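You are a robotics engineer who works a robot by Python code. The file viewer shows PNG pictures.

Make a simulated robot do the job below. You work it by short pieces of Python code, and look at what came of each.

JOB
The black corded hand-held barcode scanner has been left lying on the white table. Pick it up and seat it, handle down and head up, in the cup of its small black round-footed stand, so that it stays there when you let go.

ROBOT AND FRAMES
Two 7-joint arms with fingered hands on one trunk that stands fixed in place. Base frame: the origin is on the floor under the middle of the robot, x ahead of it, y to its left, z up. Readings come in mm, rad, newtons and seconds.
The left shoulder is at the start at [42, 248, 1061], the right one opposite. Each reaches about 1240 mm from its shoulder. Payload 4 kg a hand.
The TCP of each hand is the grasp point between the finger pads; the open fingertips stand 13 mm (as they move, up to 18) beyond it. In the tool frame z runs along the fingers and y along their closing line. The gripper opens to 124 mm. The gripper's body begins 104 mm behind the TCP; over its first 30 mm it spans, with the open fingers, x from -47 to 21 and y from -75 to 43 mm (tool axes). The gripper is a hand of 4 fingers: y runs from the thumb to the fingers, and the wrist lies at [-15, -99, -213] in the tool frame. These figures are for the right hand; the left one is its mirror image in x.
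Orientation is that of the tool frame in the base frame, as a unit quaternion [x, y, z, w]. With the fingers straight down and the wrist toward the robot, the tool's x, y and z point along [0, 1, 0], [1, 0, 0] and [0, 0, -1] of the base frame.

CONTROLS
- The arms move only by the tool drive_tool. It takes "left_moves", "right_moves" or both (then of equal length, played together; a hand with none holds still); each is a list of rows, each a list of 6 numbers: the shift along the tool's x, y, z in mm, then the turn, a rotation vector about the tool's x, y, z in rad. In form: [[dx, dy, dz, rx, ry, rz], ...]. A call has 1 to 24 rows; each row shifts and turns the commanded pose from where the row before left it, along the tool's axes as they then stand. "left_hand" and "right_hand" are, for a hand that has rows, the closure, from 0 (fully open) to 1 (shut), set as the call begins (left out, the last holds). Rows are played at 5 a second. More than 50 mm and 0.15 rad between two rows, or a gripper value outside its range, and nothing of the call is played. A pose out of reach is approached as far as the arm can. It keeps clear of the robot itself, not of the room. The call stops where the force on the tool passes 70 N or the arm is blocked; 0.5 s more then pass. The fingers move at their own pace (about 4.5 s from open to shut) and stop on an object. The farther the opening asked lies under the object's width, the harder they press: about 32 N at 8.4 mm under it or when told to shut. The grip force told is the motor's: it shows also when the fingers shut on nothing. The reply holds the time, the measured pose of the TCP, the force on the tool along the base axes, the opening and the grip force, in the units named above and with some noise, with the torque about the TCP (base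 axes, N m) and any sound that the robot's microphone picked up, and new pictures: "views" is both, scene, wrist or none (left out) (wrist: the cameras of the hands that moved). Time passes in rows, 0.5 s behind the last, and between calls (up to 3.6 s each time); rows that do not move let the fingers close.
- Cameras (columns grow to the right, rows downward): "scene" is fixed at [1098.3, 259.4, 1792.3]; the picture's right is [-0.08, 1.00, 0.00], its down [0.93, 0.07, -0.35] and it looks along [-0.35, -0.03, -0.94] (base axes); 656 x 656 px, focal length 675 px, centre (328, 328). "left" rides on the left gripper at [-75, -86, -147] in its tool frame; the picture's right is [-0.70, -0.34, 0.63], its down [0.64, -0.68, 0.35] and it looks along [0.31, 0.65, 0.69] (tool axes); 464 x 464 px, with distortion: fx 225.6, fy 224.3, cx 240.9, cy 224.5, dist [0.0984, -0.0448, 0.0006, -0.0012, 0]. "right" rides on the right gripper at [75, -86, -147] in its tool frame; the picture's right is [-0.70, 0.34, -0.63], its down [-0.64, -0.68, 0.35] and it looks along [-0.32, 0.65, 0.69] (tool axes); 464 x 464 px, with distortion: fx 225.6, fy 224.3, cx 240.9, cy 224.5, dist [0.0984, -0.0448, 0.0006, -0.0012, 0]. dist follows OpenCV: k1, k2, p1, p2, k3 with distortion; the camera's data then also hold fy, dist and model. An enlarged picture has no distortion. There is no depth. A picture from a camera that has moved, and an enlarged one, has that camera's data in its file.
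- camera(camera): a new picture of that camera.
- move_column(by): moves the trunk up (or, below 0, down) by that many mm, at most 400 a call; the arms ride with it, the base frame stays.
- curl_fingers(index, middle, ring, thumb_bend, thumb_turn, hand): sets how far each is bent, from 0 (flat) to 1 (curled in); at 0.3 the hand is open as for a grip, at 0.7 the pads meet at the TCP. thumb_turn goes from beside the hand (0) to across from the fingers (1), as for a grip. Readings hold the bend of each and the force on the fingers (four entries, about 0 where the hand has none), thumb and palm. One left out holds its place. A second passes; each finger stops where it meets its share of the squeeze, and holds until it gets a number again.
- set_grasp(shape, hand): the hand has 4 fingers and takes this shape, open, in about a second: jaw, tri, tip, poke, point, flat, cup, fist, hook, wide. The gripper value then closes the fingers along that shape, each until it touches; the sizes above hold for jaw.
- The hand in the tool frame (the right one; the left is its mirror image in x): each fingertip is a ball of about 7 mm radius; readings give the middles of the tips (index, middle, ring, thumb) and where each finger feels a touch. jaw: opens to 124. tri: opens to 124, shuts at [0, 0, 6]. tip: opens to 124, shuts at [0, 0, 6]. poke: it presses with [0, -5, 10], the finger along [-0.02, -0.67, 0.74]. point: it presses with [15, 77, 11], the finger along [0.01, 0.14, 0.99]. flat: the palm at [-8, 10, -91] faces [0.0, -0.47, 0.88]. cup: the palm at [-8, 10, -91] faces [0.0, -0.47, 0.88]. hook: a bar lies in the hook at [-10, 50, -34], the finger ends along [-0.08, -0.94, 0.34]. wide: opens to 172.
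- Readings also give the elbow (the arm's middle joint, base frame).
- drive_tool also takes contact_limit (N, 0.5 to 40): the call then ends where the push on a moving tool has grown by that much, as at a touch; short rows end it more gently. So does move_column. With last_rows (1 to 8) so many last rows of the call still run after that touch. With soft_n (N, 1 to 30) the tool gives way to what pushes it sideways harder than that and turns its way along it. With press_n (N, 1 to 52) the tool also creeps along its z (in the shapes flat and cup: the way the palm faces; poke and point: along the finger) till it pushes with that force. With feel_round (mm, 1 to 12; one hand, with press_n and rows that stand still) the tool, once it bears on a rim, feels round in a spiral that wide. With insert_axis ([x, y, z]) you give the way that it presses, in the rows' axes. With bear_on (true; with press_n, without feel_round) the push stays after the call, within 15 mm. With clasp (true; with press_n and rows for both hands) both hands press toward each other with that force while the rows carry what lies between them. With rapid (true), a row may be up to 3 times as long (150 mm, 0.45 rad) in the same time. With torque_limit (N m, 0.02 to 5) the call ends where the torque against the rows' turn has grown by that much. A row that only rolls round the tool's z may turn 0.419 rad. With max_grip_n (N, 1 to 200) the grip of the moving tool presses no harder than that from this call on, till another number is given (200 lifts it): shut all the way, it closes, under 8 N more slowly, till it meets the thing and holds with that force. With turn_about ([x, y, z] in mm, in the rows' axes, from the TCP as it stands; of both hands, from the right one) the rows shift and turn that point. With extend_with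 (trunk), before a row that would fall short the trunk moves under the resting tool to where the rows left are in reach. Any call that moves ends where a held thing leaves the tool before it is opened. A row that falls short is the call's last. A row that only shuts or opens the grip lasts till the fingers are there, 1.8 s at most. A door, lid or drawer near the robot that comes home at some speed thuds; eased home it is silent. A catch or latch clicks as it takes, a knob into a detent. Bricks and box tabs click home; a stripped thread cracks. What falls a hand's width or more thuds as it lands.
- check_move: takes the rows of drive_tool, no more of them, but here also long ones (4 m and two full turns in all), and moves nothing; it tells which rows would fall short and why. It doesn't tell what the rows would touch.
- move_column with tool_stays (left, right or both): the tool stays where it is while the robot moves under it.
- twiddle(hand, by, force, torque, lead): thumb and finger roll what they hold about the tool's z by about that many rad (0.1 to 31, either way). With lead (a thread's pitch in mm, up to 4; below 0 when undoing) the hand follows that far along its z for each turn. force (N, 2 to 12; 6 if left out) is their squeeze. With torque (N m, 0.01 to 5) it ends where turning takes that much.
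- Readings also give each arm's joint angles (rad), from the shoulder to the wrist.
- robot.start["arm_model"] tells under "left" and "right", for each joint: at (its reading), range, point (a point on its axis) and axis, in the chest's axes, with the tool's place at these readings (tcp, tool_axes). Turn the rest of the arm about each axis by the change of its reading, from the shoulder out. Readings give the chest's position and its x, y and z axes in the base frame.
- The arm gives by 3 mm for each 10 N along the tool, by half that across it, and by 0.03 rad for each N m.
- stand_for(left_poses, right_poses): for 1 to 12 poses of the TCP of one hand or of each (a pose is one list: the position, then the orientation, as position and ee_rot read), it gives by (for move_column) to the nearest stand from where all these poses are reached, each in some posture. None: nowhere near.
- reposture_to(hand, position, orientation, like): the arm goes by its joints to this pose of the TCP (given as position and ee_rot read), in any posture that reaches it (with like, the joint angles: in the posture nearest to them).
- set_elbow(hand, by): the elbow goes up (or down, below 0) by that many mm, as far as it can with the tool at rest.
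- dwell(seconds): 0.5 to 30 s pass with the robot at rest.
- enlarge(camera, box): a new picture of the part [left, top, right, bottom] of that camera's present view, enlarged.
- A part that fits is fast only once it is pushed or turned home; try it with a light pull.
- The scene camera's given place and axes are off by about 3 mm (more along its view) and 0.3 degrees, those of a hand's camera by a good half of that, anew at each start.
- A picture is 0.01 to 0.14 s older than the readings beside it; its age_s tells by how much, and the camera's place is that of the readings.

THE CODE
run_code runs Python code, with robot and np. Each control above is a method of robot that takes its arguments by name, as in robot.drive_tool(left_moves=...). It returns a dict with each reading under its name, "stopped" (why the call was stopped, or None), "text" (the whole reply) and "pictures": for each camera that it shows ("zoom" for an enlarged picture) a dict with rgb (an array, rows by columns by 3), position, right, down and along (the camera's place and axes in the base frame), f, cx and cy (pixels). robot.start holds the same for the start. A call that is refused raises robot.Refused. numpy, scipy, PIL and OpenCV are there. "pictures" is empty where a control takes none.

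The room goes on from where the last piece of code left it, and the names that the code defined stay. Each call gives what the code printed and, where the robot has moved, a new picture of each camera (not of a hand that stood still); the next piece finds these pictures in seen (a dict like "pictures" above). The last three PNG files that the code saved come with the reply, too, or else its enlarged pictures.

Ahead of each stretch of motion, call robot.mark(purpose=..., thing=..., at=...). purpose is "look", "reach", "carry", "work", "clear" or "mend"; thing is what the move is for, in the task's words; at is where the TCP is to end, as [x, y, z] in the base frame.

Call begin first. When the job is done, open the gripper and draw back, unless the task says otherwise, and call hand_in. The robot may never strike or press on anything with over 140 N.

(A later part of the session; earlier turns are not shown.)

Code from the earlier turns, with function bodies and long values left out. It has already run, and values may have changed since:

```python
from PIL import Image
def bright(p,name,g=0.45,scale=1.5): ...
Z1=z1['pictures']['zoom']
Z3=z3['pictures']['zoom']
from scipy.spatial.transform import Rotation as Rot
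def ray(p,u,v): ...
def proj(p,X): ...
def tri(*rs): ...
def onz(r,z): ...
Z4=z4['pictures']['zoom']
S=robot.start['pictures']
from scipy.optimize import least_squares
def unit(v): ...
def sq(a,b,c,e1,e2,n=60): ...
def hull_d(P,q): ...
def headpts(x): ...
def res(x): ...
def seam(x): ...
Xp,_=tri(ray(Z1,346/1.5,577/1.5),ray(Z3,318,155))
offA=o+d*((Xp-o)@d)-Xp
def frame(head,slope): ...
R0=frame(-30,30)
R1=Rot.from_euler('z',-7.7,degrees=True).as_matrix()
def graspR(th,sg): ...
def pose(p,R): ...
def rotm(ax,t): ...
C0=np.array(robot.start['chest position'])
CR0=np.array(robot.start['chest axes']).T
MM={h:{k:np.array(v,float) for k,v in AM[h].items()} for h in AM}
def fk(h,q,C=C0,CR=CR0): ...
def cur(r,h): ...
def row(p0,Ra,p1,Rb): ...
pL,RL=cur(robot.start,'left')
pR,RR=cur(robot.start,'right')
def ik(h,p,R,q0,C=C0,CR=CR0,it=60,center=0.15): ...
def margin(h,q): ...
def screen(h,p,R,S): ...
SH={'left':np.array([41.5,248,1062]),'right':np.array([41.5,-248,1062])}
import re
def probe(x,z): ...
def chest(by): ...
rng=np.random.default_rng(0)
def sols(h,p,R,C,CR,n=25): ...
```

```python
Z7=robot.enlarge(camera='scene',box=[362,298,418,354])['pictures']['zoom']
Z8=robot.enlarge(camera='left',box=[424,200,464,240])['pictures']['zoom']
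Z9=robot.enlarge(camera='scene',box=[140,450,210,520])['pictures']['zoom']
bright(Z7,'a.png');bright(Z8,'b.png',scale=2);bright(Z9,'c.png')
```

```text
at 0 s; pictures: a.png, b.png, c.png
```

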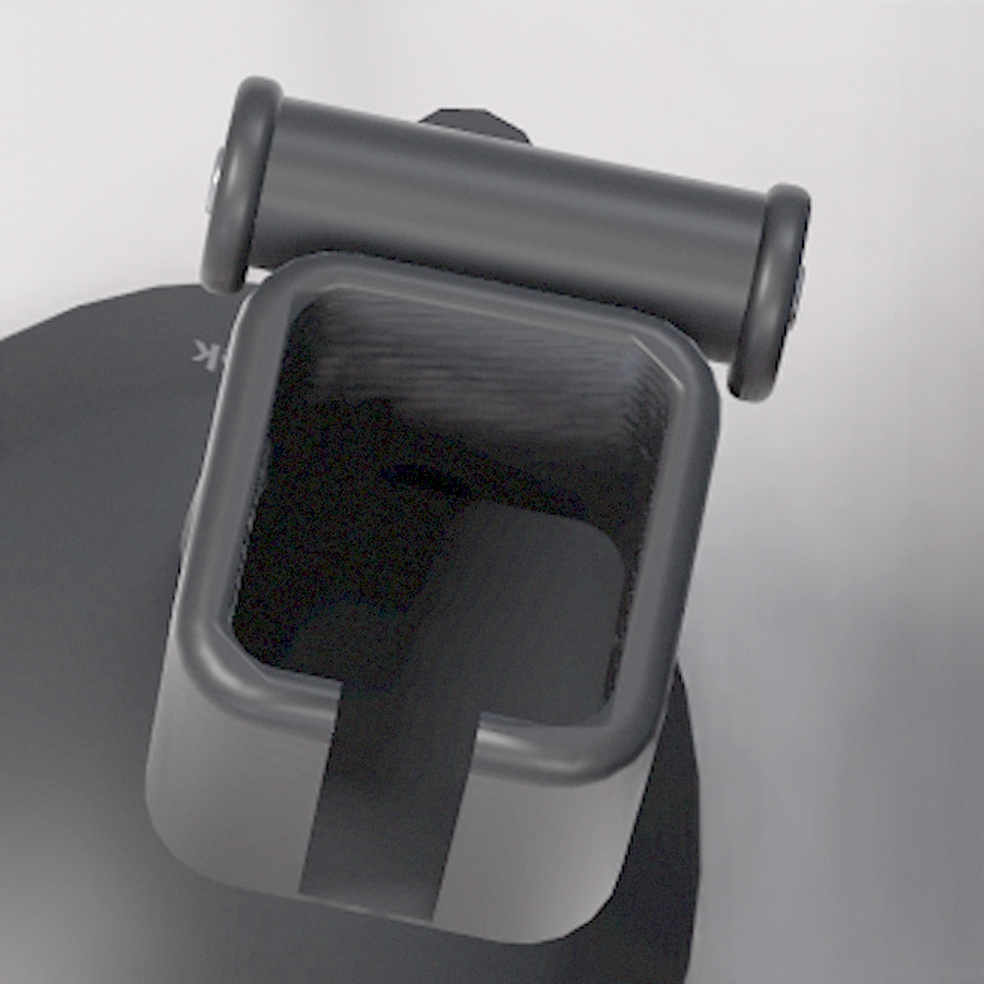

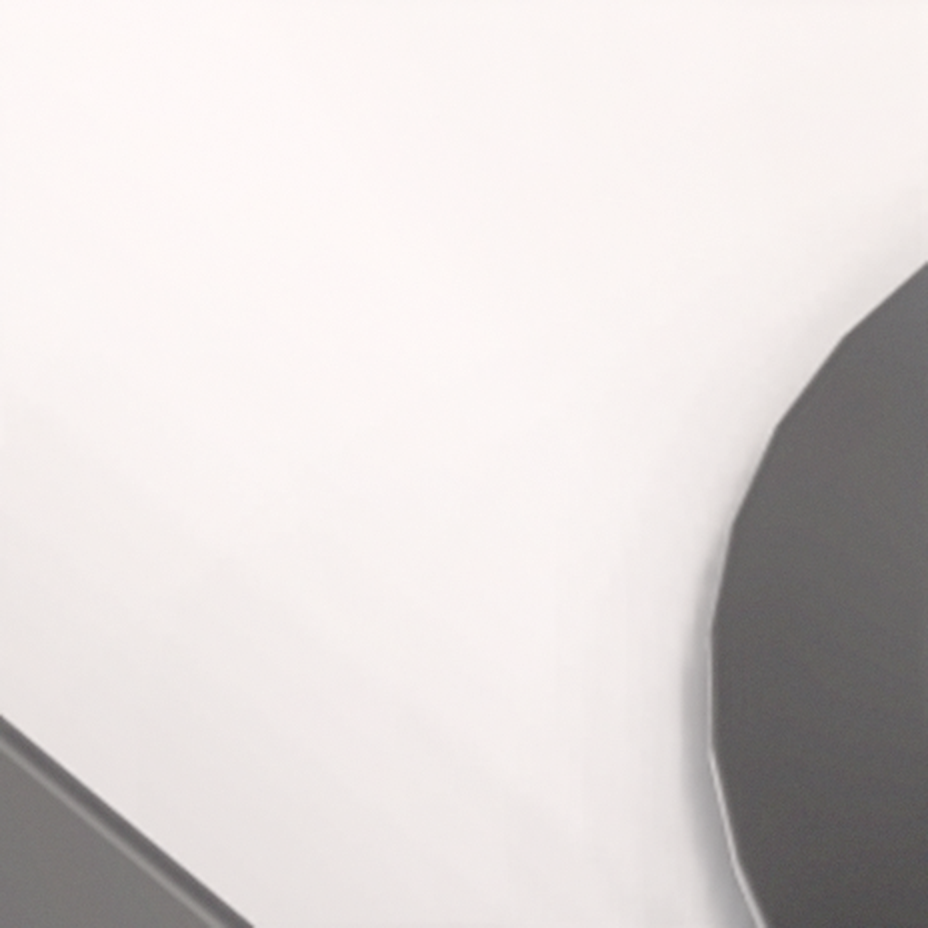

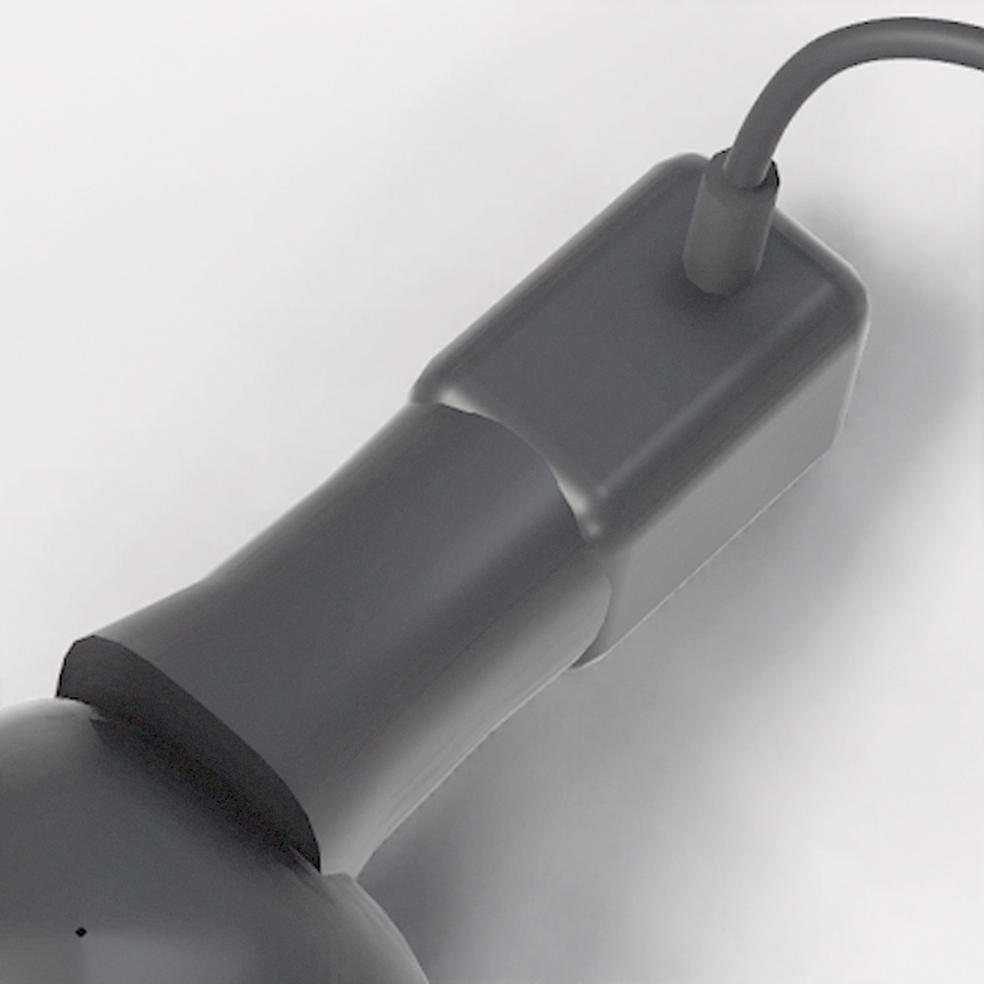

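```python
sph=sq(1,1,1,1,1,12)
def rbox(dx,dy,L,r):
    return np.concatenate([sph*r+np.array([sx*(dx/2-r),sy*(dy/2-r),z]) for sx in (-1,1) for sy in (-1,1) for z in (r,L-r)])
fA=np.array([(425,368),(480,316),(560,246),(650,168),(690,152),(800,226),(845,262),(868,300),(858,370),(840,440),(780,500),(700,574),(620,646)])/1.5
fC=np.array([(340,369),(300,377),(255,388),(195,402),(174,420),(176,460),(195,520),(215,560),(235,569),(300,551),(370,531)])/2
def fpose(x): return x[:3],frame(x[3],x[4])
def res(x):
    O,R=fpose(x);P=rbox(*x[5:9])@R.T+O
    pole=O+R@np.array([x[9],0,x[10]]);led=O+R@np.array([x[11],0,x[12]])
    c3=O+R@np.array([x[5]/2-1.7,-(x[6]/2-1.7),x[7]-1.7])
    return np.r_[hull_d(proj(Z9,P+offA),fA)*.15,hull_d(proj(Z3,P-offA),fC)*.5,pole-Xp,(led-[1065.1,-17.5,831.6])*.5,(x[8]-4)*.3,(x[7]-43)*.1]
r=least_squares(res,[959,45,765,-30,30,30,26,44,4,18,110,5,140]);print(r.x,r.fun.round(1))
O0,R0f=fpose(r.x);FX=r.x;print('lowest',(rbox(*r.x[5:9])@R0f.T+O0)[:,2].min())
for n,X in (('neckL',[1025,20,820.4]),('neckR',[1007.9,-12,807.9]),('seam',[1051.85,-7.8,792.8]),('srb',[958.7,43.7,785.2]),('srt',[951.7,47.8,799.3])): print(n,R0f.T@(X-O0))
for c in ((595,920),(165,850),(630,765),(200,695)):
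    print(c,[tri(ray(Z7,c[0]/1.5,c[1]/1.5),ray(Z4,462,v)) for v in (165,200)])
Image.fromarray((np.clip(Z4['rgb'][120:260,400:464]/190,0,1)**.45*255).astype(np.uint8)).resize((384,840),Image.LANCZOS).save('a.png')
```

```text
[955.791  44.778 766.165 -29.426  28.217  31.135  31.264  44.148   6.849  19.264 111.693  -1.803 141.793] [ 0.8  0.5 -0.3 -0.9  0.5  0.4  0.1  0.3  0.5  0.9  0.5 -0.3 -0.9  0.3 -1.1 -0.4  0.6 -0.3 -0.8  0.   0.3 -0.3 -0.3  0.5 -0.6 -1.1  0.   0.1  0.2
  0.   0.9  0.1]
lowest 754.8852267993923
neckL [ 13.533 -12.421  89.487]
neckR [ 2.127 23.852 84.306]
seam [-28.303  -1.398 109.079]
srb [15.325 -0.49  11.7  ]
srt [31.584 -0.622 11.219]
(595, 920) [(array([766.733, 332.641, 838.67 ]), [3.31, 3.31]), (array([762.992, 334.504, 826.18 ]), [2.28, 2.28])]
(165, 850) [(array([764.812, 311.454, 818.238]), [13.63, 13.63]), (array([760.856, 313.204, 805.376]), [14.95, 14.95])]
(630, 765) [(array([760.571, 335.648, 857.1  ]), [0.8, 0.8]), (array([756.924, 337.472, 845.468]), [0.22, 0.22])]
(200, 695) [(array([758.608, 314.912, 838.043]), [15.93, 15.93]), (array([754.759, 316.638, 826.113]), [17.22, 17.22])]
at 0 s; pictures: a.png
```

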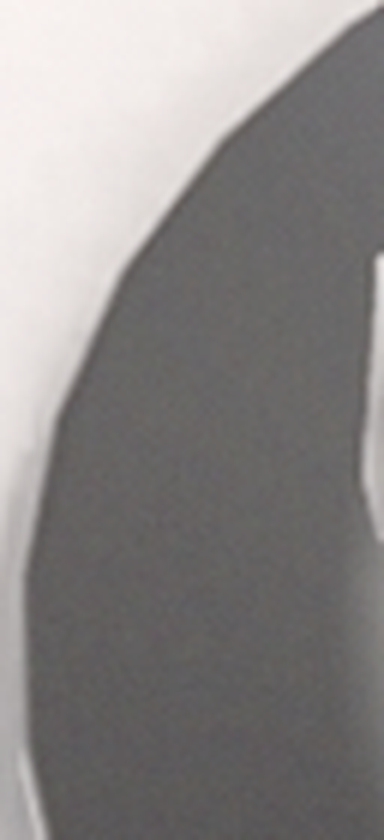

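```python
cup=onz(ray(Z7,448/1.5,505/1.5),870);print('cup',cup)
e1=onz(ray(Z7,283/1.5,97/1.5),865);e2=onz(ray(Z7,768/1.5,193/1.5),865);print('stand heading',np.degrees(np.arctan2(*(e2-e1)[[1,0]]))-90)
print('drawer',onz(ray(S['scene'],433,276),865),onz(ray(S['scene'],430,350),865))
print('register top',tri(ray(S['scene'],533,470),ray(S['left'],261,174)),tri(ray(S['scene'],498,315),ray(S['left'],373,279)))
G=graspR(0,1);AG=63
pPick=O0+R0f@np.array([0,0,AG]);pPlace=cup+[0,0,AG-37];print(pPick,pPlace)
def ik3(h,p,R,q0,q3,C,CR):
    q=np.array(q0,float);q[2]=q3;idx=[0,1,3,4,5,6]
    for k in range(40):
        pp,RR_,P,A=fk(h,q,C,CR);e=np.r_[(p-pp)/400,Rot.from_matrix(R@RR_.T).as_rotvec()]
        J=np.vstack([np.cross(A,pp-P).T/400,A.T])[:,idx]
        dq=np.linalg.solve(J.T@J+1e-5*np.eye(6),J.T@e);q[idx]+=dq*min(1,.3/max(1e-9,np.abs(dq).max()))
    return q,np.linalg.norm(e)
for by in (-100,-150,-200):
    C,CR=chest(by)
    for nm,p,R,q0 in (('pickP',pPick,R0f@G,[1.977,-0.172,-2.136,0.666,-1.611,1.881,-0.19]),('placeP',pPlace,R1@G,[1.91,-0.154,-2.076,0.737,0.492,1.565,2.904])):
        for q3 in (-1.2,-1.6,-2.0,-2.4):
            q,e=ik3('right',p,R,q0,q3,C,CR);print(by,nm,q,round(e,4),margin('right',q).min().round(2),fk('right',q,C,CR)[2][3].round())
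```

```text
cup [743.891 319.243 870.   ]
stand heading -7.75698958276223
drawer [654.689 384.392 865.   ] [773.278 382.69  865.   ]
register top (array([956.386, 489.904, 986.679]), [1.53, 1.53]) (array([737.969, 465.914, 930.   ]), [0.17, 0.17])
[1004.142   17.505  795.952] [743.891 319.243 896.   ]
-100 pickP [ 1.668 -0.139 -1.2    0.664 -2.653  2.166 -0.408] 0.0 -0.16 [ 583. -142.  919.]
-100 pickP [ 1.803 -0.116 -1.6    0.664 -2.172  2.068 -0.28 ] 0.0 -0.06 [ 586. -152.  974.]
-100 pickP [ 1.937 -0.147 -2.     0.664 -1.733  1.931 -0.219] 0.0 0.08 [ 580. -139. 1028.]
-100 pickP [ 2.05  -0.228 -2.4    0.664 -1.318  1.782 -0.226] 0.0 0.17 [ 564. -106. 1071.]
-100 placeP [ 1.566 -0.199 -1.2    0.606 -0.452  1.608  3.199] 0.0 -0.2 [ 569. -112.  870.]
-100 placeP [ 1.693 -0.177 -1.6    0.606 -0.034  1.575  3.067] 0.0 -0.07 [ 578. -120.  918.]
-100 placeP [ 1.817 -0.206 -2.     0.606  0.384  1.599  2.933] 0.0 0.07 [ 577. -109.  967.]
-100 placeP [ 1.923 -0.28  -2.4    0.607  0.799  1.675  2.819] 0.0 0.12 [ 566.  -80. 1007.]
-150 pickP [ 1.735 -0.105 -1.2    0.754 -2.612  2.248 -0.402] 0.0 -0.24 [ 604. -160.  890.]
-150 pickP [ 1.889 -0.079 -1.6    0.754 -2.117  2.13  -0.255] 0.0 -0.12 [ 604. -171.  954.]
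-150 pickP [ 2.041 -0.114 -2.     0.754 -1.679  1.971 -0.195] 0.0 0.04 [ 592. -156. 1017.]
-150 pickP [ 2.17  -0.207 -2.4    0.754 -1.269  1.801 -0.212] 0.0 0.17 [ 570. -117. 1067.]
-150 placeP [ 1.624 -0.149 -1.2    0.74  -0.418  1.533  3.271] 0.0 -0.27 [ 594. -137.  834.]
-150 placeP [ 1.777 -0.123 -1.6    0.74   0.007  1.499  3.107] 0.0 -0.11 [ 602. -148.  897.]
-150 placeP [ 1.929 -0.158 -2.     0.74   0.432  1.535  2.944] 0.0 0.06 [ 597. -133.  960.]
-150 placeP [ 2.058 -0.25  -2.4    0.74   0.852  1.637  2.809] 0.0 0.15 [ 579.  -95. 1011.]
-200 pickP [ 1.809 -0.083 -1.2    0.816 -2.57   2.317 -0.401] 0.0 -0.31 [ 622. -171.  864.]
-200 pickP [ 1.975 -0.054 -1.6    0.816 -2.064  2.183 -0.243] 0.0 -0.18 [ 618. -183.  936.]
-200 pickP [ 2.14  -0.092 -2.     0.816 -1.629  2.008 -0.185] 0.0 -0.0 [ 601. -167. 1004.]
-200 pickP [ 2.28  -0.194 -2.4    0.816 -1.225  1.824 -0.214] 0.0 0.17 [ 573. -124. 1057.]
-200 placeP [ 1.691 -0.116 -1.2    0.833 -0.382  1.474  3.331] 0.0 -0.33 [ 617. -154.  804.]
-200 placeP [ 1.864 -0.086 -1.6    0.833  0.051  1.443  3.144] 0.0 -0.14 [ 621. -167.  878.]
-200 placeP [ 2.035 -0.126 -2.     0.833  0.481  1.493  2.961] 0.0 0.04 [ 611. -150.  951.]
-200 placeP [ 2.181 -0.231 -2.4    0.833  0.904  1.616  2.813] 0.0 0.17 [ 585. -105. 1008.]
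at 0 s; pictures: none, as the robot has not moved
```

```python
robot.mark(purpose='reach',thing='barcode scanner',at=[float(v) for v in pPick])
r=robot.move_column(by=-120,tool_stays='left');print(r['text'])
```

```text
clock: 2.5
left_position: [739.1, 521.4, 1102.5]
left_ee_rot: [0.707, 0.707, -0.001, 0.0]
left_ft_force: [0.0, -0.8, -1.0]
left_moment: [0.05, -0.02, 0.05]
left_grip_width: 123.8
left_gripper_force: 0.1
left_shape: jaw
left_bend: [0.3, 0.3, 0.3, 0.3, 0.98]
left_finger forces: [0.0, 0.0, 0.1, 0.0, 0.0, 0.0]
left_fingertips: [[-7.2, 69.0, 5.1], [8.9, 68.9, 4.2], [26.1, 70.4, 0.0], [-0.2, -69.2, 0.8]]
left_joint angles: [1.759, 0.906, -0.422, 1.627, 1.091, -2.019, 0.335]
left_elbow: [407.6, 647.3, 911.2]
right_position: [623.3, -106.2, 931.7]
right_ee_rot: [0.708, 0.706, -0.002, 0.0]
right_ft_force: [-0.4, 0.3, 0.2]
right_moment: [-0.04, -0.03, 0.01]
right_grip_width: 123.8
right_gripper_force: 0.0
right_shape: jaw
right_bend: [0.3, 0.3, 0.3, 0.3, 0.98]
right_finger forces: [0.1, 0.0, 0.1, 0.0, 0.0, 0.0]
right_fingertips: [[7.5, 69.1, 4.9], [-9.2, 69.3, 5.4], [-25.1, 70.2, 0.6], [0.2, -69.2, 1.0]]
right_joint angles: [1.794, 0.634, -0.908, 2.22, 1.154, -2.025, 1.285]
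right_elbow: [513.0, -532.5, 901.8]
trunk travel left (down, up): [-105.0, 373.0]
chest position: [44.5, 1.0, 936.2]
chest axes: [[0.944, -0.0006, -0.33], [0.0, 1.0, -0.0018], [0.33, 0.0017, 0.944]]
at 2 s; pictures: scene, right
```

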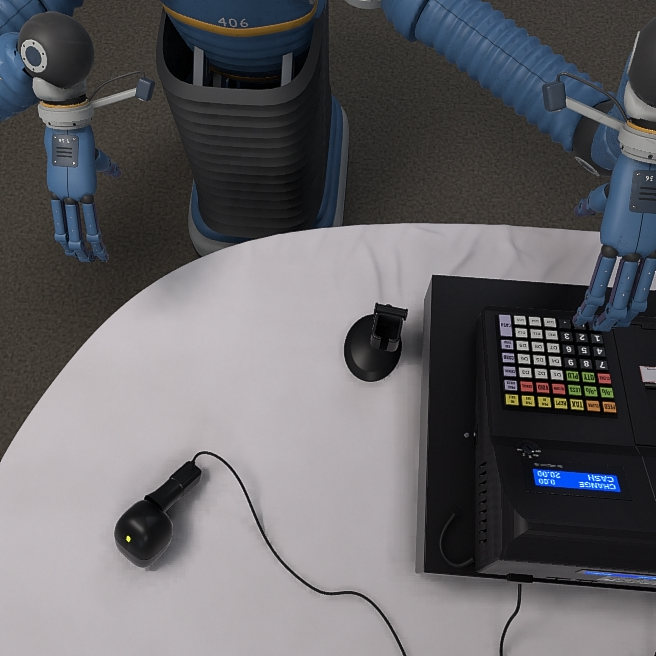

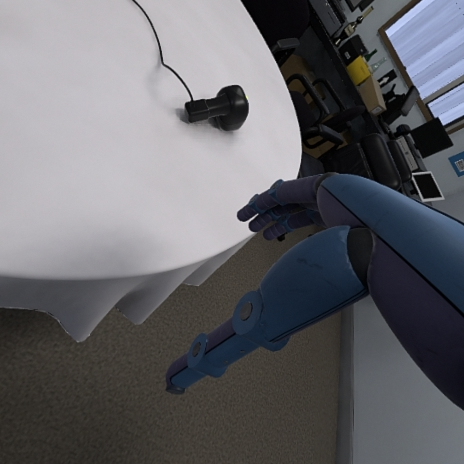

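```python
Z10=robot.enlarge(camera='right',box=[175,65,260,150])['pictures']['zoom'];bright(Z10,'a.png',scale=2)
C=np.array(r['chest position']);CR=np.array(r['chest axes']).T
qs=np.array(r['right_joint angles']);pR,RR=cur(r,'right');print(fk('right',qs,C,CR)[0]-pR)
RPick=R0f@G;R1=Rot.from_euler('z',-7.75,degrees=True).as_matrix();RPlace=R1@G
pPre=pPick-RPick[:,2]*85
qPre,e=ik3('right',pPre,RPick,[1.977,-0.172,-2.136,0.666,-1.611,1.881,-0.19],-2.3,C,CR);print(qPre,e)
qPick,e=ik3('right',pPick,RPick,qPre,-2.3,C,CR);print(qPick,e)
qPlace,e=ik3('right',pPlace,RPlace,[1.91,-0.154,-2.076,0.737,0.492,1.565,2.904],-2.3,C,CR);print(qPlace,e)
for s in np.linspace(0,1,11):
    q=qs+(qPre-qs)*s;p,R,P,A=fk('right',q,C,CR)
    d=unit(pPre-pR);print(round(s,1),p.round(),'off',np.linalg.norm(np.cross(p-pR,d)).round(),'elb',P[3].round(),'wr',P[5].round(),R[:,2],R[:,1])
```

```text
[-5.482 -2.202  6.849]
[ 2.326 -0.198 -2.3    0.78  -1.31   1.887 -0.206] 1.0441149147123494e-15
[ 2.193 -0.204 -2.3    0.669 -1.4    1.841 -0.238] 4.837002535703932e-16
[ 2.078 -0.25  -2.3    0.642  0.726  1.643  2.862] 7.529779128084703e-16
0.0 [ 618. -108.  939.] off 6.0 elb [ 513. -534.  902.] wr [ 518. -122. 1152.] [ 0.003 -0.004 -1.   ] [ 1.    -0.002  0.003]
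0.1 [720.  -6. 960.] off 74.0 elb [ 537. -494.  920.] wr [ 576.  -66. 1136.] [ 0.251  0.128 -0.96 ] [0.943 0.19  0.272]
0.2 [805.  86. 990.] off 145.0 elb [ 556. -453.  939.] wr [ 629.  -10. 1112.] [ 0.518  0.209 -0.83 ] [0.736 0.385 0.556]
0.3 [ 861.  172. 1017.] off 215.0 elb [ 571. -411.  961.] wr [ 676.   43. 1082.] [ 0.739  0.279 -0.613] [0.368 0.595 0.714]
0.4 [ 883.  255. 1024.] off 279.0 elb [ 581. -369.  983.] wr [ 718.   88. 1049.] [ 0.85   0.387 -0.357] [-0.091  0.777  0.623]
0.5 [879. 325. 995.] off 326.0 elb [ 586. -326. 1006.] wr [ 758.  123. 1018.] [ 0.818  0.552 -0.161] [-0.504  0.824  0.26 ]
0.6 [869. 362. 926.] off 344.0 elb [ 587. -283. 1029.] wr [797. 148. 993.] [ 0.672  0.728 -0.134] [-0.735  0.632 -0.246]
0.7 [875. 346. 838.] off 323.0 elb [ 583. -241. 1052.] wr [834. 163. 981.] [ 0.499  0.806 -0.32 ] [-0.734  0.196 -0.65 ]
0.8 [906. 269. 774.] off 255.0 elb [ 575. -200. 1073.] wr [869. 171. 985.] [ 0.396  0.668 -0.63 ] [-0.586 -0.345 -0.734]
0.9 [948. 152. 779.] off 143.0 elb [ 562. -160. 1093.] wr [ 898.  175. 1008.] [ 0.393  0.286 -0.874] [-0.459 -0.762 -0.456]
1.0 [969.  37. 871.] off 0.0 elb [ 547. -120. 1112.] wr [ 919.  180. 1052.] [ 0.412 -0.232 -0.881] [-0.491 -0.871 -0.   ]
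at 2 s; pictures: a.png
```

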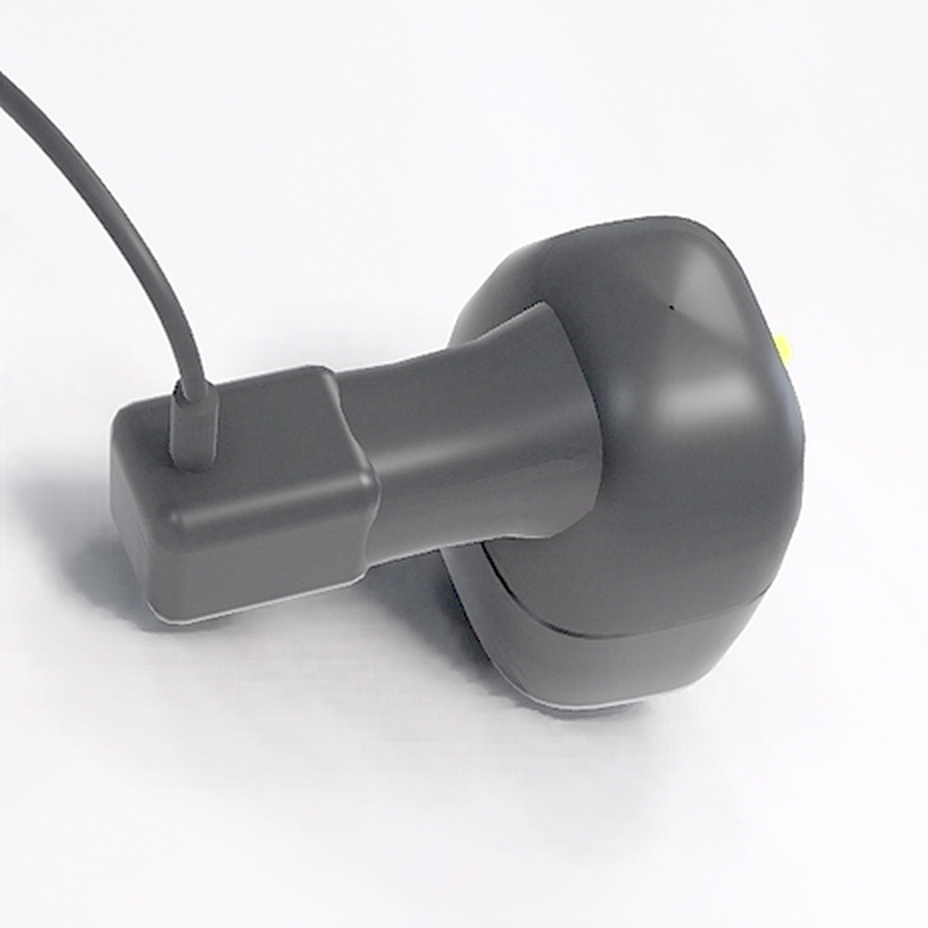

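```python
from scipy.optimize import minimize
CAMP=np.array([75,-86,-147.]);CAMR=np.array([[-0.70,0.34,-0.63],[-0.64,-0.68,0.35],[-0.32,0.65,0.69]])
def camat(p,R): return dict(position=p+R@CAMP,right=R@CAMR[0],down=R@CAMR[1],along=R@CAMR[2],f=235,cx=240.9,cy=224.5)
def pathpts(qm,n=8):
    Q=[qs+(qm-qs)*s for s in np.linspace(0,1,n+1)]+[qm+(qPre-qm)*s for s in np.linspace(0,1,n+1)[1:]]
    return [fk('right',q,C,CR) for q in Q]
def cost(qm):
    F=pathpts(qm,6);P=np.array([f[0] for f in F]);L=np.linalg.norm(np.diff(P,axis=0),axis=1).sum()
    A=sum(Rot.from_matrix(F[i][1].T@F[i+1][1]).magnitude() for i in range(len(F)-1))
    c=L+100*A+5*np.maximum(0,900-P[:-2,2]).sum()
    cam=camat(*F[6][:2]);d=unit(cup-cam['position']);want=unit(cam['along']-0.45*cam['right']-0.3*cam['down'])
    c+=1000*max(0,np.arccos(d@want)-0.25)+30*np.sum((qm[:4]-(0.3*qs+0.7*qPre)[:4])**2)
    return c
bd=[tuple(x) for x in MM['right']['range']+[0.2,-0.2]];bd[5]=(0.6,1.6)
o=minimize(cost,qs+(qPre-qs)*.7,bounds=bd,method='SLSQP');qm=o.x;print(qm,o.fun)
for f in pathpts(qm,6): print(f[0].round(),'elb',f[2][3].round(),'wr',f[2][5].round(),f[1][:,2],f[1][:,1],proj(camat(*f[:2]),cup).round())
```

```text
[ 2.767  0.373 -2.304  1.453  0.044  0.632  1.188] 1277.5022378870717
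[ 618. -108.  939.] elb [ 513. -534.  902.] wr [ 518. -122. 1152.] [ 0.003 -0.004 -1.   ] [ 1.    -0.002  0.003] [[-183. -178.]]
[709.  -4. 976.] elb [ 526. -511.  966.] wr [ 563.  -68. 1149.] [ 0.253  0.167 -0.953] [0.952 0.134 0.277] [[-71.  98.]]
[ 783.   78. 1022.] elb [ 527. -489. 1033.] wr [ 610.  -28. 1143.] [ 0.475  0.295 -0.829] [0.781 0.293 0.552] [[-95. 215.]]
[ 832.  133. 1064.] elb [ 517. -468. 1100.] wr [ 661.  -10. 1139.] [ 0.617  0.392 -0.682] [0.486 0.491 0.723] [[-200.  247.]]
[ 858.  155. 1086.] elb [ 494. -448. 1166.] wr [ 714.  -20. 1149.] [ 0.668  0.455 -0.589] [0.13  0.708 0.694] [[-205.  149.]]
[ 874.  127. 1087.] elb [ 461. -430. 1229.] wr [ 762.  -58. 1182.] [ 0.662  0.445 -0.603] [-0.184  0.876  0.445] [[ 0. 78.]]
[ 886.   32. 1089.] elb [ 416. -413. 1287.] wr [ 796. -121. 1245.] [ 0.643  0.3   -0.705] [-0.372  0.927  0.056] [[169.  95.]]
[ 912.   42. 1033.] elb [ 451. -366. 1270.] wr [ 833.  -78. 1220.] [ 0.68   0.264 -0.684] [-0.603  0.732 -0.317] [[273. 134.]]
[935.  45. 980.] elb [ 482. -317. 1248.] wr [ 865.  -31. 1192.] [ 0.677  0.246 -0.693] [-0.727  0.368 -0.579] [[350. 200.]]
[955.  42. 935.] elb [ 507. -268. 1220.] wr [ 890.   19. 1160.] [ 0.639  0.21  -0.74 ] [-0.746 -0.066 -0.662] [[416. 287.]]
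[968.  38. 900.] elb [ 527. -218. 1187.] wr [ 907.   71. 1125.] [ 0.575  0.122 -0.809] [-0.687 -0.465 -0.558] [[495. 410.]]
[974.  35. 879.] elb [ 541. -169. 1150.] wr [ 917.  125. 1089.] [ 0.498 -0.03  -0.867] [-0.59  -0.745 -0.313] [[638. 612.]]
[969.  37. 871.] elb [ 547. -120. 1112.] wr [ 919.  180. 1052.] [ 0.412 -0.232 -0.881] [-0.491 -0.871 -0.   ] [[ 978. 1013.]]
at 2 s; pictures: none, as the robot has not moved
```

```python
pm,Rm,_,_=fk('right',qm,C,CR)
robot.mark(purpose='reach',thing='barcode scanner',at=[float(v) for v in pPick])
r=robot.reposture_to(hand='right',position=[float(v) for v in pm+[5,2,-7]],orientation=[float(v) for v in Rot.from_matrix(Rm).as_quat()],like=[float(v) for v in qm])
def show(r):
    print('stopped',r['stopped']);print('\n'.join(l for l in r['text'].split('\n') if not l.startswith('left')))
show(r)
```

```text
stopped None
clock: 7.6
right_position: [889.9, 33.7, 1082.1]
right_ee_rot: [-0.162, 0.909, 0.099, 0.37]
right_ft_force: [0.6, -0.2, 0.2]
right_moment: [-0.03, -0.01, 0.03]
right_grip_width: 123.8
right_gripper_force: 0.1
right_shape: jaw
right_bend: [0.3, 0.3, 0.3, 0.3, 0.98]
right_finger forces: [0.0, 0.1, 0.0, 0.1, 0.0, 0.0]
right_fingertips: [[7.5, 69.1, 4.9], [-9.2, 69.3, 5.4], [-25.1, 70.2, 0.6], [0.2, -69.2, 1.0]]
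right_joint angles: [2.763, 0.384, -2.29, 1.461, 0.021, 0.627, 1.206]
right_elbow: [417.7, -418.9, 1283.3]
trunk travel left (down, up): [-105.0, 373.0]
chest position: [43.1, 2.3, 934.9]
chest axes: [[0.9438, -0.0008, -0.3304], [0.0, 1.0, -0.0024], [0.3304, 0.0022, 0.9438]]
at 8 s; pictures: scene, right
```

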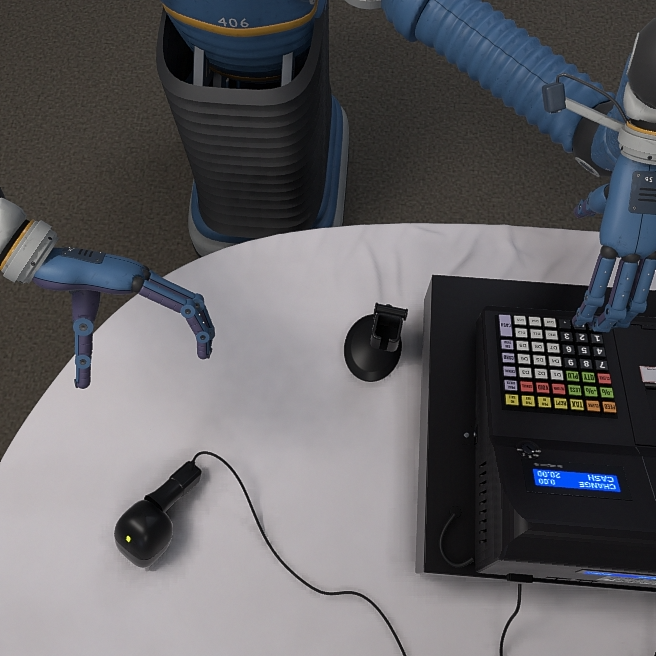

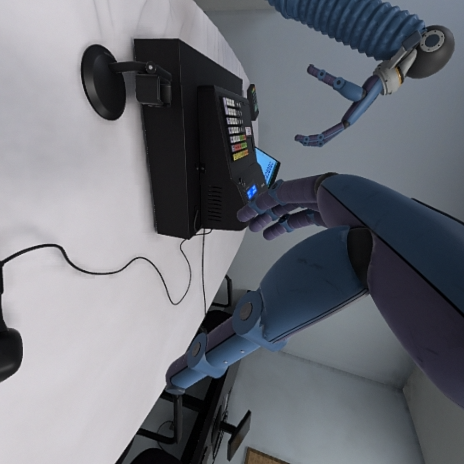

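```python
rMid=r;seenMid=seen
Z11=robot.enlarge(camera='right',box=[120,52,184,116])['pictures']['zoom'];bright(Z11,'a.png',scale=2,g=0.4)
Z12=robot.enlarge(camera='right',box=[72,30,182,140])['pictures']['zoom'];bright(Z12,'b.png',scale=2)
Z13=robot.enlarge(camera='scene',box=[65,255,225,415])['pictures']['zoom']
from PIL import ImageDraw
def overlay(p,pts,name,scale=1.5,g=0.45,rad=2,lines=()):
    bright(p,name,g=g,scale=scale);im=Image.open(name);d=ImageDraw.Draw(im)
    if len(pts):
      for u,v in proj(p,np.array(pts))*scale: d.ellipse([u-rad,v-rad,u+rad,v+rad],outline='red')
    for L in lines: d.line([tuple(x) for x in proj(p,np.array(L))*scale],fill='lime')
    im.save(name)
pR,RR=cur(r,'right');tips=np.array(r['right_fingertips'])@RR.T+pR
overlay(Z13,tips,'c.png',rad=5,g=.7)
```

```text
at 8 s; pictures: a.png, b.png, c.png
```

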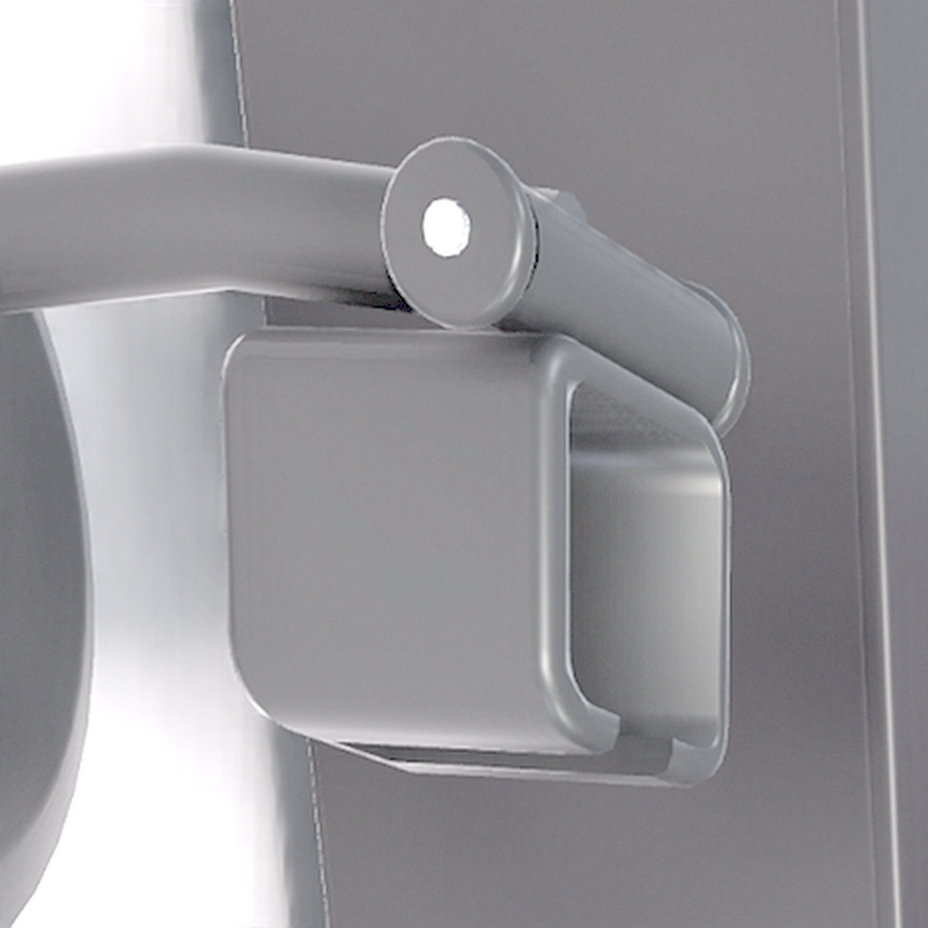

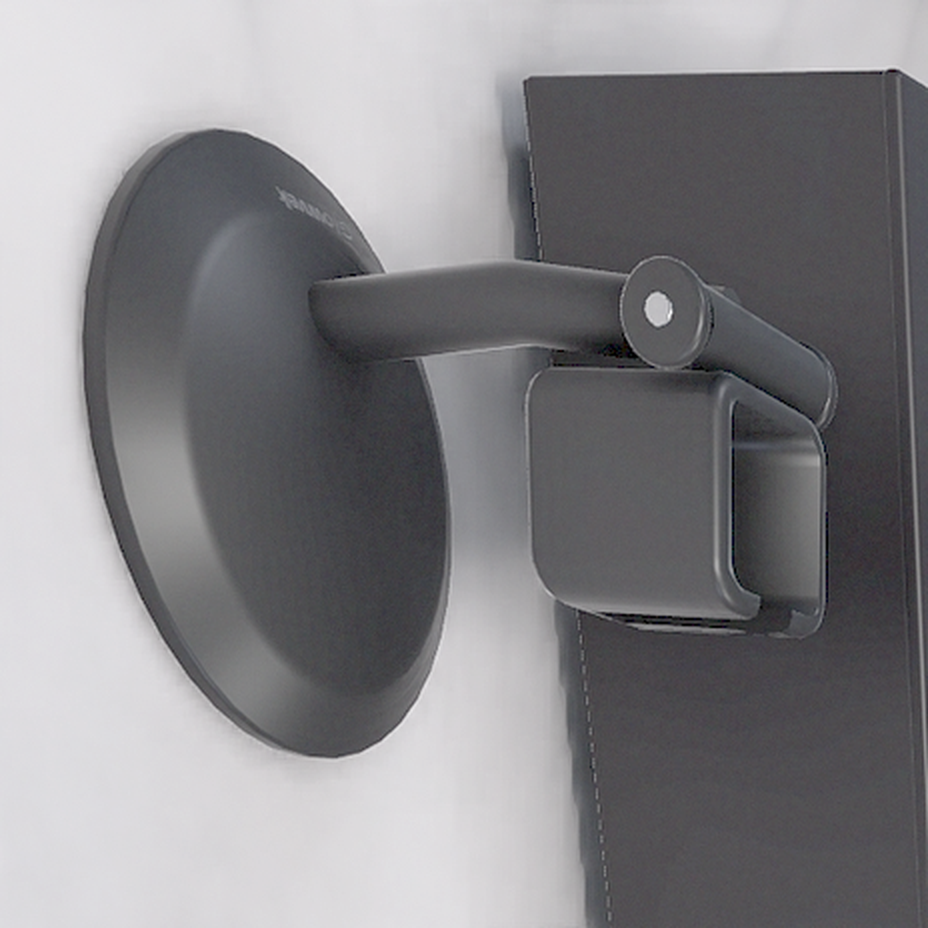

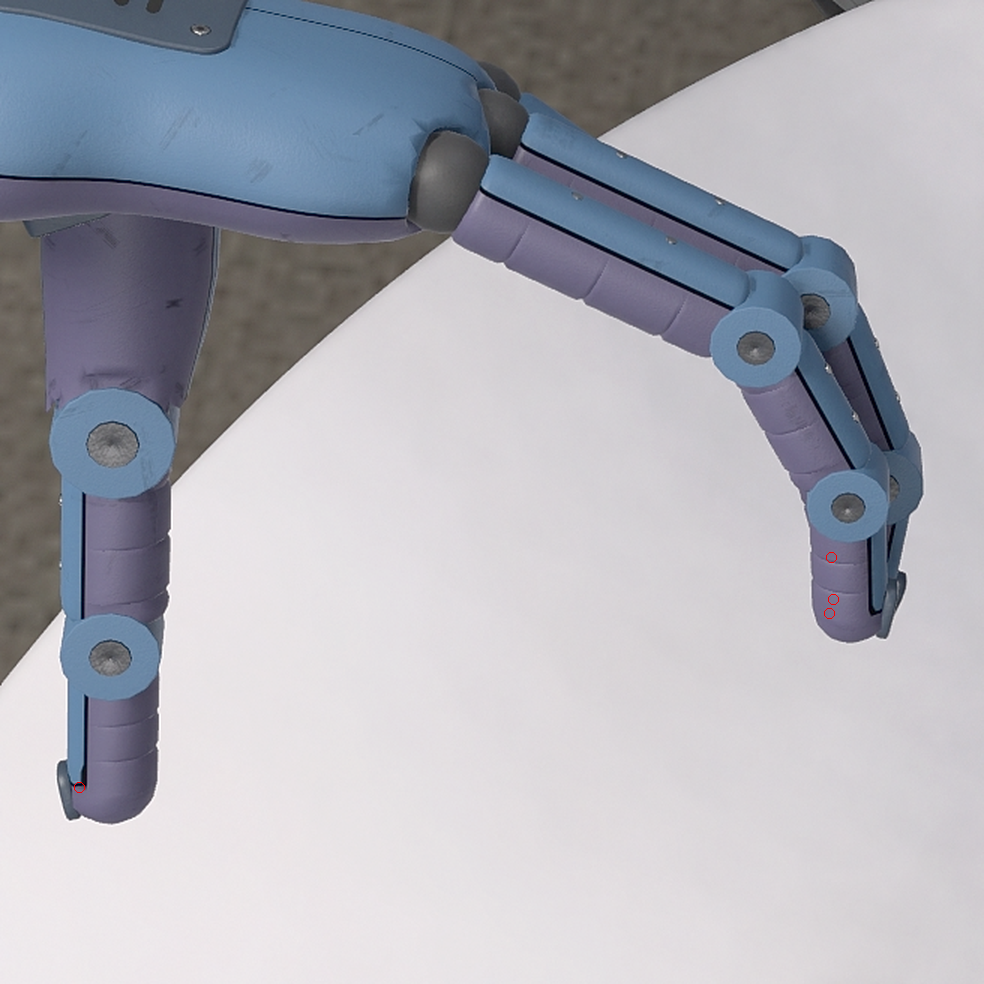

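```python
def sc(p,off=np.array([0,-4.,0])):
    q=dict(p);q['position']=p['position']+off;return q
for n,a,c in [('screw',(214,180),(446,227)),('slot bot -y',(299,893),(335,742)),('slot bot +y',(433,918),(410,772)),('slot top in -y',(341,682),(620,717)),('slot top in +y',(480,712),(674,738)),('slot top out -y',(333,735),(597,754)),('slot top out +y',(470,772),(660,779))]:
    print(n,tri(ray(sc(Z7),a[0]/1.5,a[1]/1.5),ray(Z11,c[0]/2,c[1]/2)))
# tilt from the upright edges
for a,b in (((255,330),(550,332)),((340,742),(590,754)),((412,772),(660,780))):
    n=unit(np.cross(ray(Z11,a[0]/2,a[1]/2)[1],ray(Z11,b[0]/2,b[1]/2)[1]));print('tilt',np.degrees(np.arcsin(n[2])))
print('pole',tri(ray(sc(Z1),346/1.5,577/1.5),ray(Z3,318,155),ray(Z10,671/2,307/2)))
print('srb',tri(ray(sc(Z9),720/1.5,263/1.5),ray(Z3,237/2,448/2),ray(Z10,194/2,455/2)))
C=np.array(r['chest position']);CR=np.array(r['chest axes']).T
qn=np.array(r['right_joint angles']);dfk=pR-fk('right',qn,C,CR)[0];print(dfk)
pPick=O0+[0,-2,0]+R0f@np.array([0,0,AG]);pPre=pPick-RPick[:,2]*85
def jpath(qa,qb,pa,Ra,pb,Rb,n):
    Fa=fk('right',qa,C,CR);Fb=fk('right',qb,C,CR);out=[]
    ra=Rot.from_matrix(Ra@Fa[1].T).as_rotvec();rb=Rot.from_matrix(Rb@Fb[1].T).as_rotvec()
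    for s in np.linspace(0,1,n+1)[1:]:
        p,R,_,_=fk('right',qa+(qb-qa)*s,C,CR)
        out.append((p+(1-s)*(pa-Fa[0])+s*(pb-Fb[0]),Rot.from_rotvec((1-s)*ra+s*rb).as_matrix()@R))
    return out
def rows(p,R,poses):
    out=[]
    for p1,R1_ in poses: out.append(row(p,R,p1,R1_));p,R=np.array(p1),R1_
    return out
pAbove=np.array([744,315,960.]);qAb,e=ik3('right',pAbove,RPlace,qPlace,-2.3,C,CR);print(qAb)
pLift=pPick+[-20,10,90];qLift,e=ik3('right',pLift,RPick,qPre,-2.3,C,CR);print(qLift)
A=jpath(qn,qPre,pR,RR,pPre,RPick,8);B=jpath(qLift,qAb,pLift,RPick,pAbove,RPlace,10)
for p,R in B: print(p.round(),'a',R[:,0],'b',-R[:,2])
rw=rows(pR,RR,A+[(pPick,RPick),(pLift,RPick)]+B+[(pAbove-[0,0,66],RPlace)])
print(np.linalg.norm(np.array(rw)[:,3:],axis=1))
print(robot.check_move(right_moves=rw)['text'])
print('direct',Rot.from_matrix(RR.T@RPick).magnitude(),robot.check_move(right_moves=rows(pR,RR,[(pPre,RPick),(pPick,RPick),(pLift,RPick),(pAbove,RPlace),(pAbove-[0,0,66],RPlace)]))['text'])
```

```text
screw (array([710.502, 294.858, 854.141]), [0.8, 0.8])
slot bot -y (array([763.727, 306.878, 823.669]), [0.85, 0.85])
slot bot +y (array([766.168, 318.302, 826.172]), [1.03, 1.03])
slot top in -y (array([759.079, 307.277, 864.592]), [0.81, 0.81])
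slot top in +y (array([760.724, 318.947, 864.623]), [0.69, 0.69])
slot top out -y (array([763.008, 306.942, 861.383]), [1.16, 1.16])
slot top out +y (array([765.418, 318.474, 862.579]), [0.77, 0.77])
tilt 0.9167224424261794
tilt 0.5588752462106684
tilt 1.3527792322229384
pole (array([1033.991,   -0.31 ,  835.7  ]), [0.19, 1.11, 1.07])
srb (array([958.289,  41.143, 785.331]), [0.64, 1.02, 1.28])
[ 7.959  1.379 -6.255]
[ 2.159 -0.239 -2.3    0.657  0.777  1.656  2.913]
[ 2.313 -0.202 -2.3    0.704 -1.337  1.899 -0.272]
[966.  49. 855.] a [ 0.586 -0.688  0.429] b [-0.425  0.191  0.885]
[942.  74. 828.] a [ 0.339 -0.877  0.339] b [-0.396  0.194  0.897]
[911. 100. 808.] a [ 0.047 -0.967  0.249] b [-0.312  0.222  0.924]
[876. 129. 796.] a [-0.252 -0.946  0.205] b [-0.165  0.251  0.954]
[838. 161. 794.] a [-0.51  -0.825  0.242] b [0.042 0.257 0.965]
[801. 195. 805.] a [-0.675 -0.639  0.368] b [0.292 0.226 0.929]
[769. 231. 828.] a [-0.708 -0.431  0.559] b [0.552 0.155 0.819]
[747. 264. 864.] a [-0.592 -0.24   0.769] b [0.782 0.057 0.62 ]
[738. 293. 910.] a [-0.341 -0.095  0.935] b [ 0.94  -0.048  0.338]
[744. 315. 960.] a [-0. -0.  1.] b [ 0.991 -0.135 -0.   ]
[0.365 0.358 0.348 0.336 0.322 0.305 0.286 0.265 0.    0.    0.32  0.326 0.333 0.34  0.346 0.353 0.359 0.365 0.371 0.376 0.   ]
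every row is in reach
right fingertips at the last pose, as now bent (base frame): [[748.0, 383.0, 901.0], [749.0, 383.0, 884.0], [754.0, 383.0, 867.0], [734.0, 246.0, 893.0]]
direct 2.4695338547007664 right hand would fall short: row 4, 5 (row 4: joint 6 at its end (1 is at the shoulder); short by 364.0 mm and 2.67 rad; another posture of the arm reaches the last pose; with extend_with the robot looks for a place from which the rows are in reach)
right fingertips at the last pose, as now bent (base frame): [[749.0, 383.0, 901.0], [749.0, 383.0, 884.0], [754.0, 383.0, 867.0], [734.0, 246.0, 893.0]]
at 8 s; pictures: scene
```

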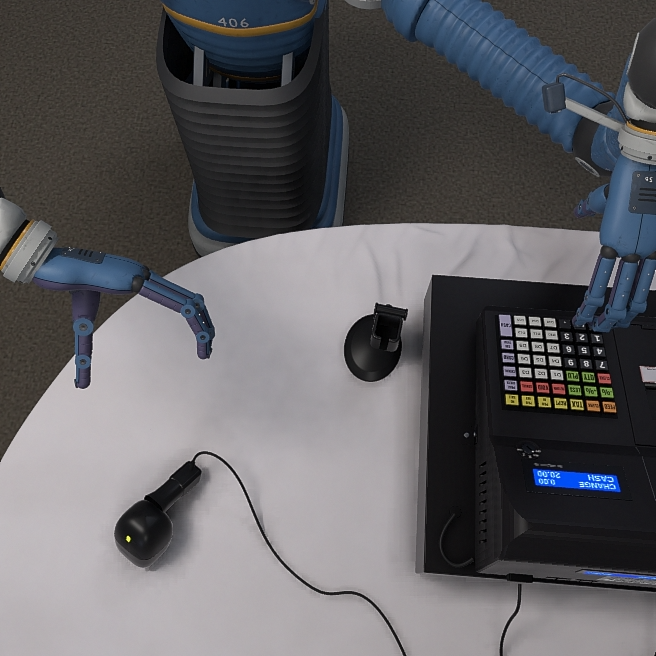

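```python
def carry(pa,Ra,qa,pb,Rb,qb,n,bump=25):
    B=jpath(qa,qb,pa,Ra,pb,Rb,n);ss=np.linspace(0,1,n+1)[1:]
    return [(np.array([p[0],p[1],pa[2]+(pb[2]-pa[2])*s+bump*np.sin(np.pi*s)]),R) for (p,R),s in zip(B,ss)]
B=carry(pLift,RPick,qLift,pAbove,RPlace,qAb,10)
t=robot.check_move(right_moves=rows(pR,RR,A+[(pPick,RPick),(pLift,RPick)]+B+[(pAbove-[0,0,70],RPlace)]))['text'];print(t)
A=jpath(qn,qPre,pR,RR,pPre,RPick,21);rw=rows(pR,RR,A)
print(np.linalg.norm(np.array(rw)[:,3:],axis=1).max())
TP=np.array([[8,45,12],[-25,45,10],[0,-45,10],[-47,-75,-104],[75,-86,-147],[-30,75,-30]])
print([round((TP@R.T+p)[:,2].min()) for p,R in A])
print('cord top',tri(ray(sc(Z1),850/1.5,103/1.5),ray(Z10,95/2,190/2)),tri(ray(sc(Z1),790/1.5,95/1.5),ray(Z10,140/2,255/2)))
```

```text
right hand would fall short: row 14, 15, 16, 17, 18, 19, 20, 21 (row 14: the arm would meet the robot's body; short by 34.0 mm and 0.244 rad; another posture of the arm reaches the last pose; with extend_with the robot looks for a place from which the rows are in reach)
right fingertips at the last pose, as now bent (base frame): [[749.0, 383.0, 897.0], [749.0, 383.0, 880.0], [754.0, 384.0, 863.0], [734.0, 246.0, 889.0]]
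0.14004736525855987
[1050, 1029, 1009, 990, 971, 954, 937, 922, 909, 897, 886, 877, 868, 859, 853, 848, 846, 844, 845, 847, 850]
cord top (array([939.484,  73.939, 818.508]), [1.97, 1.97]) (array([938.491,  62.464, 817.213]), [1.56, 1.56])
at 8 s; pictures: scene
```

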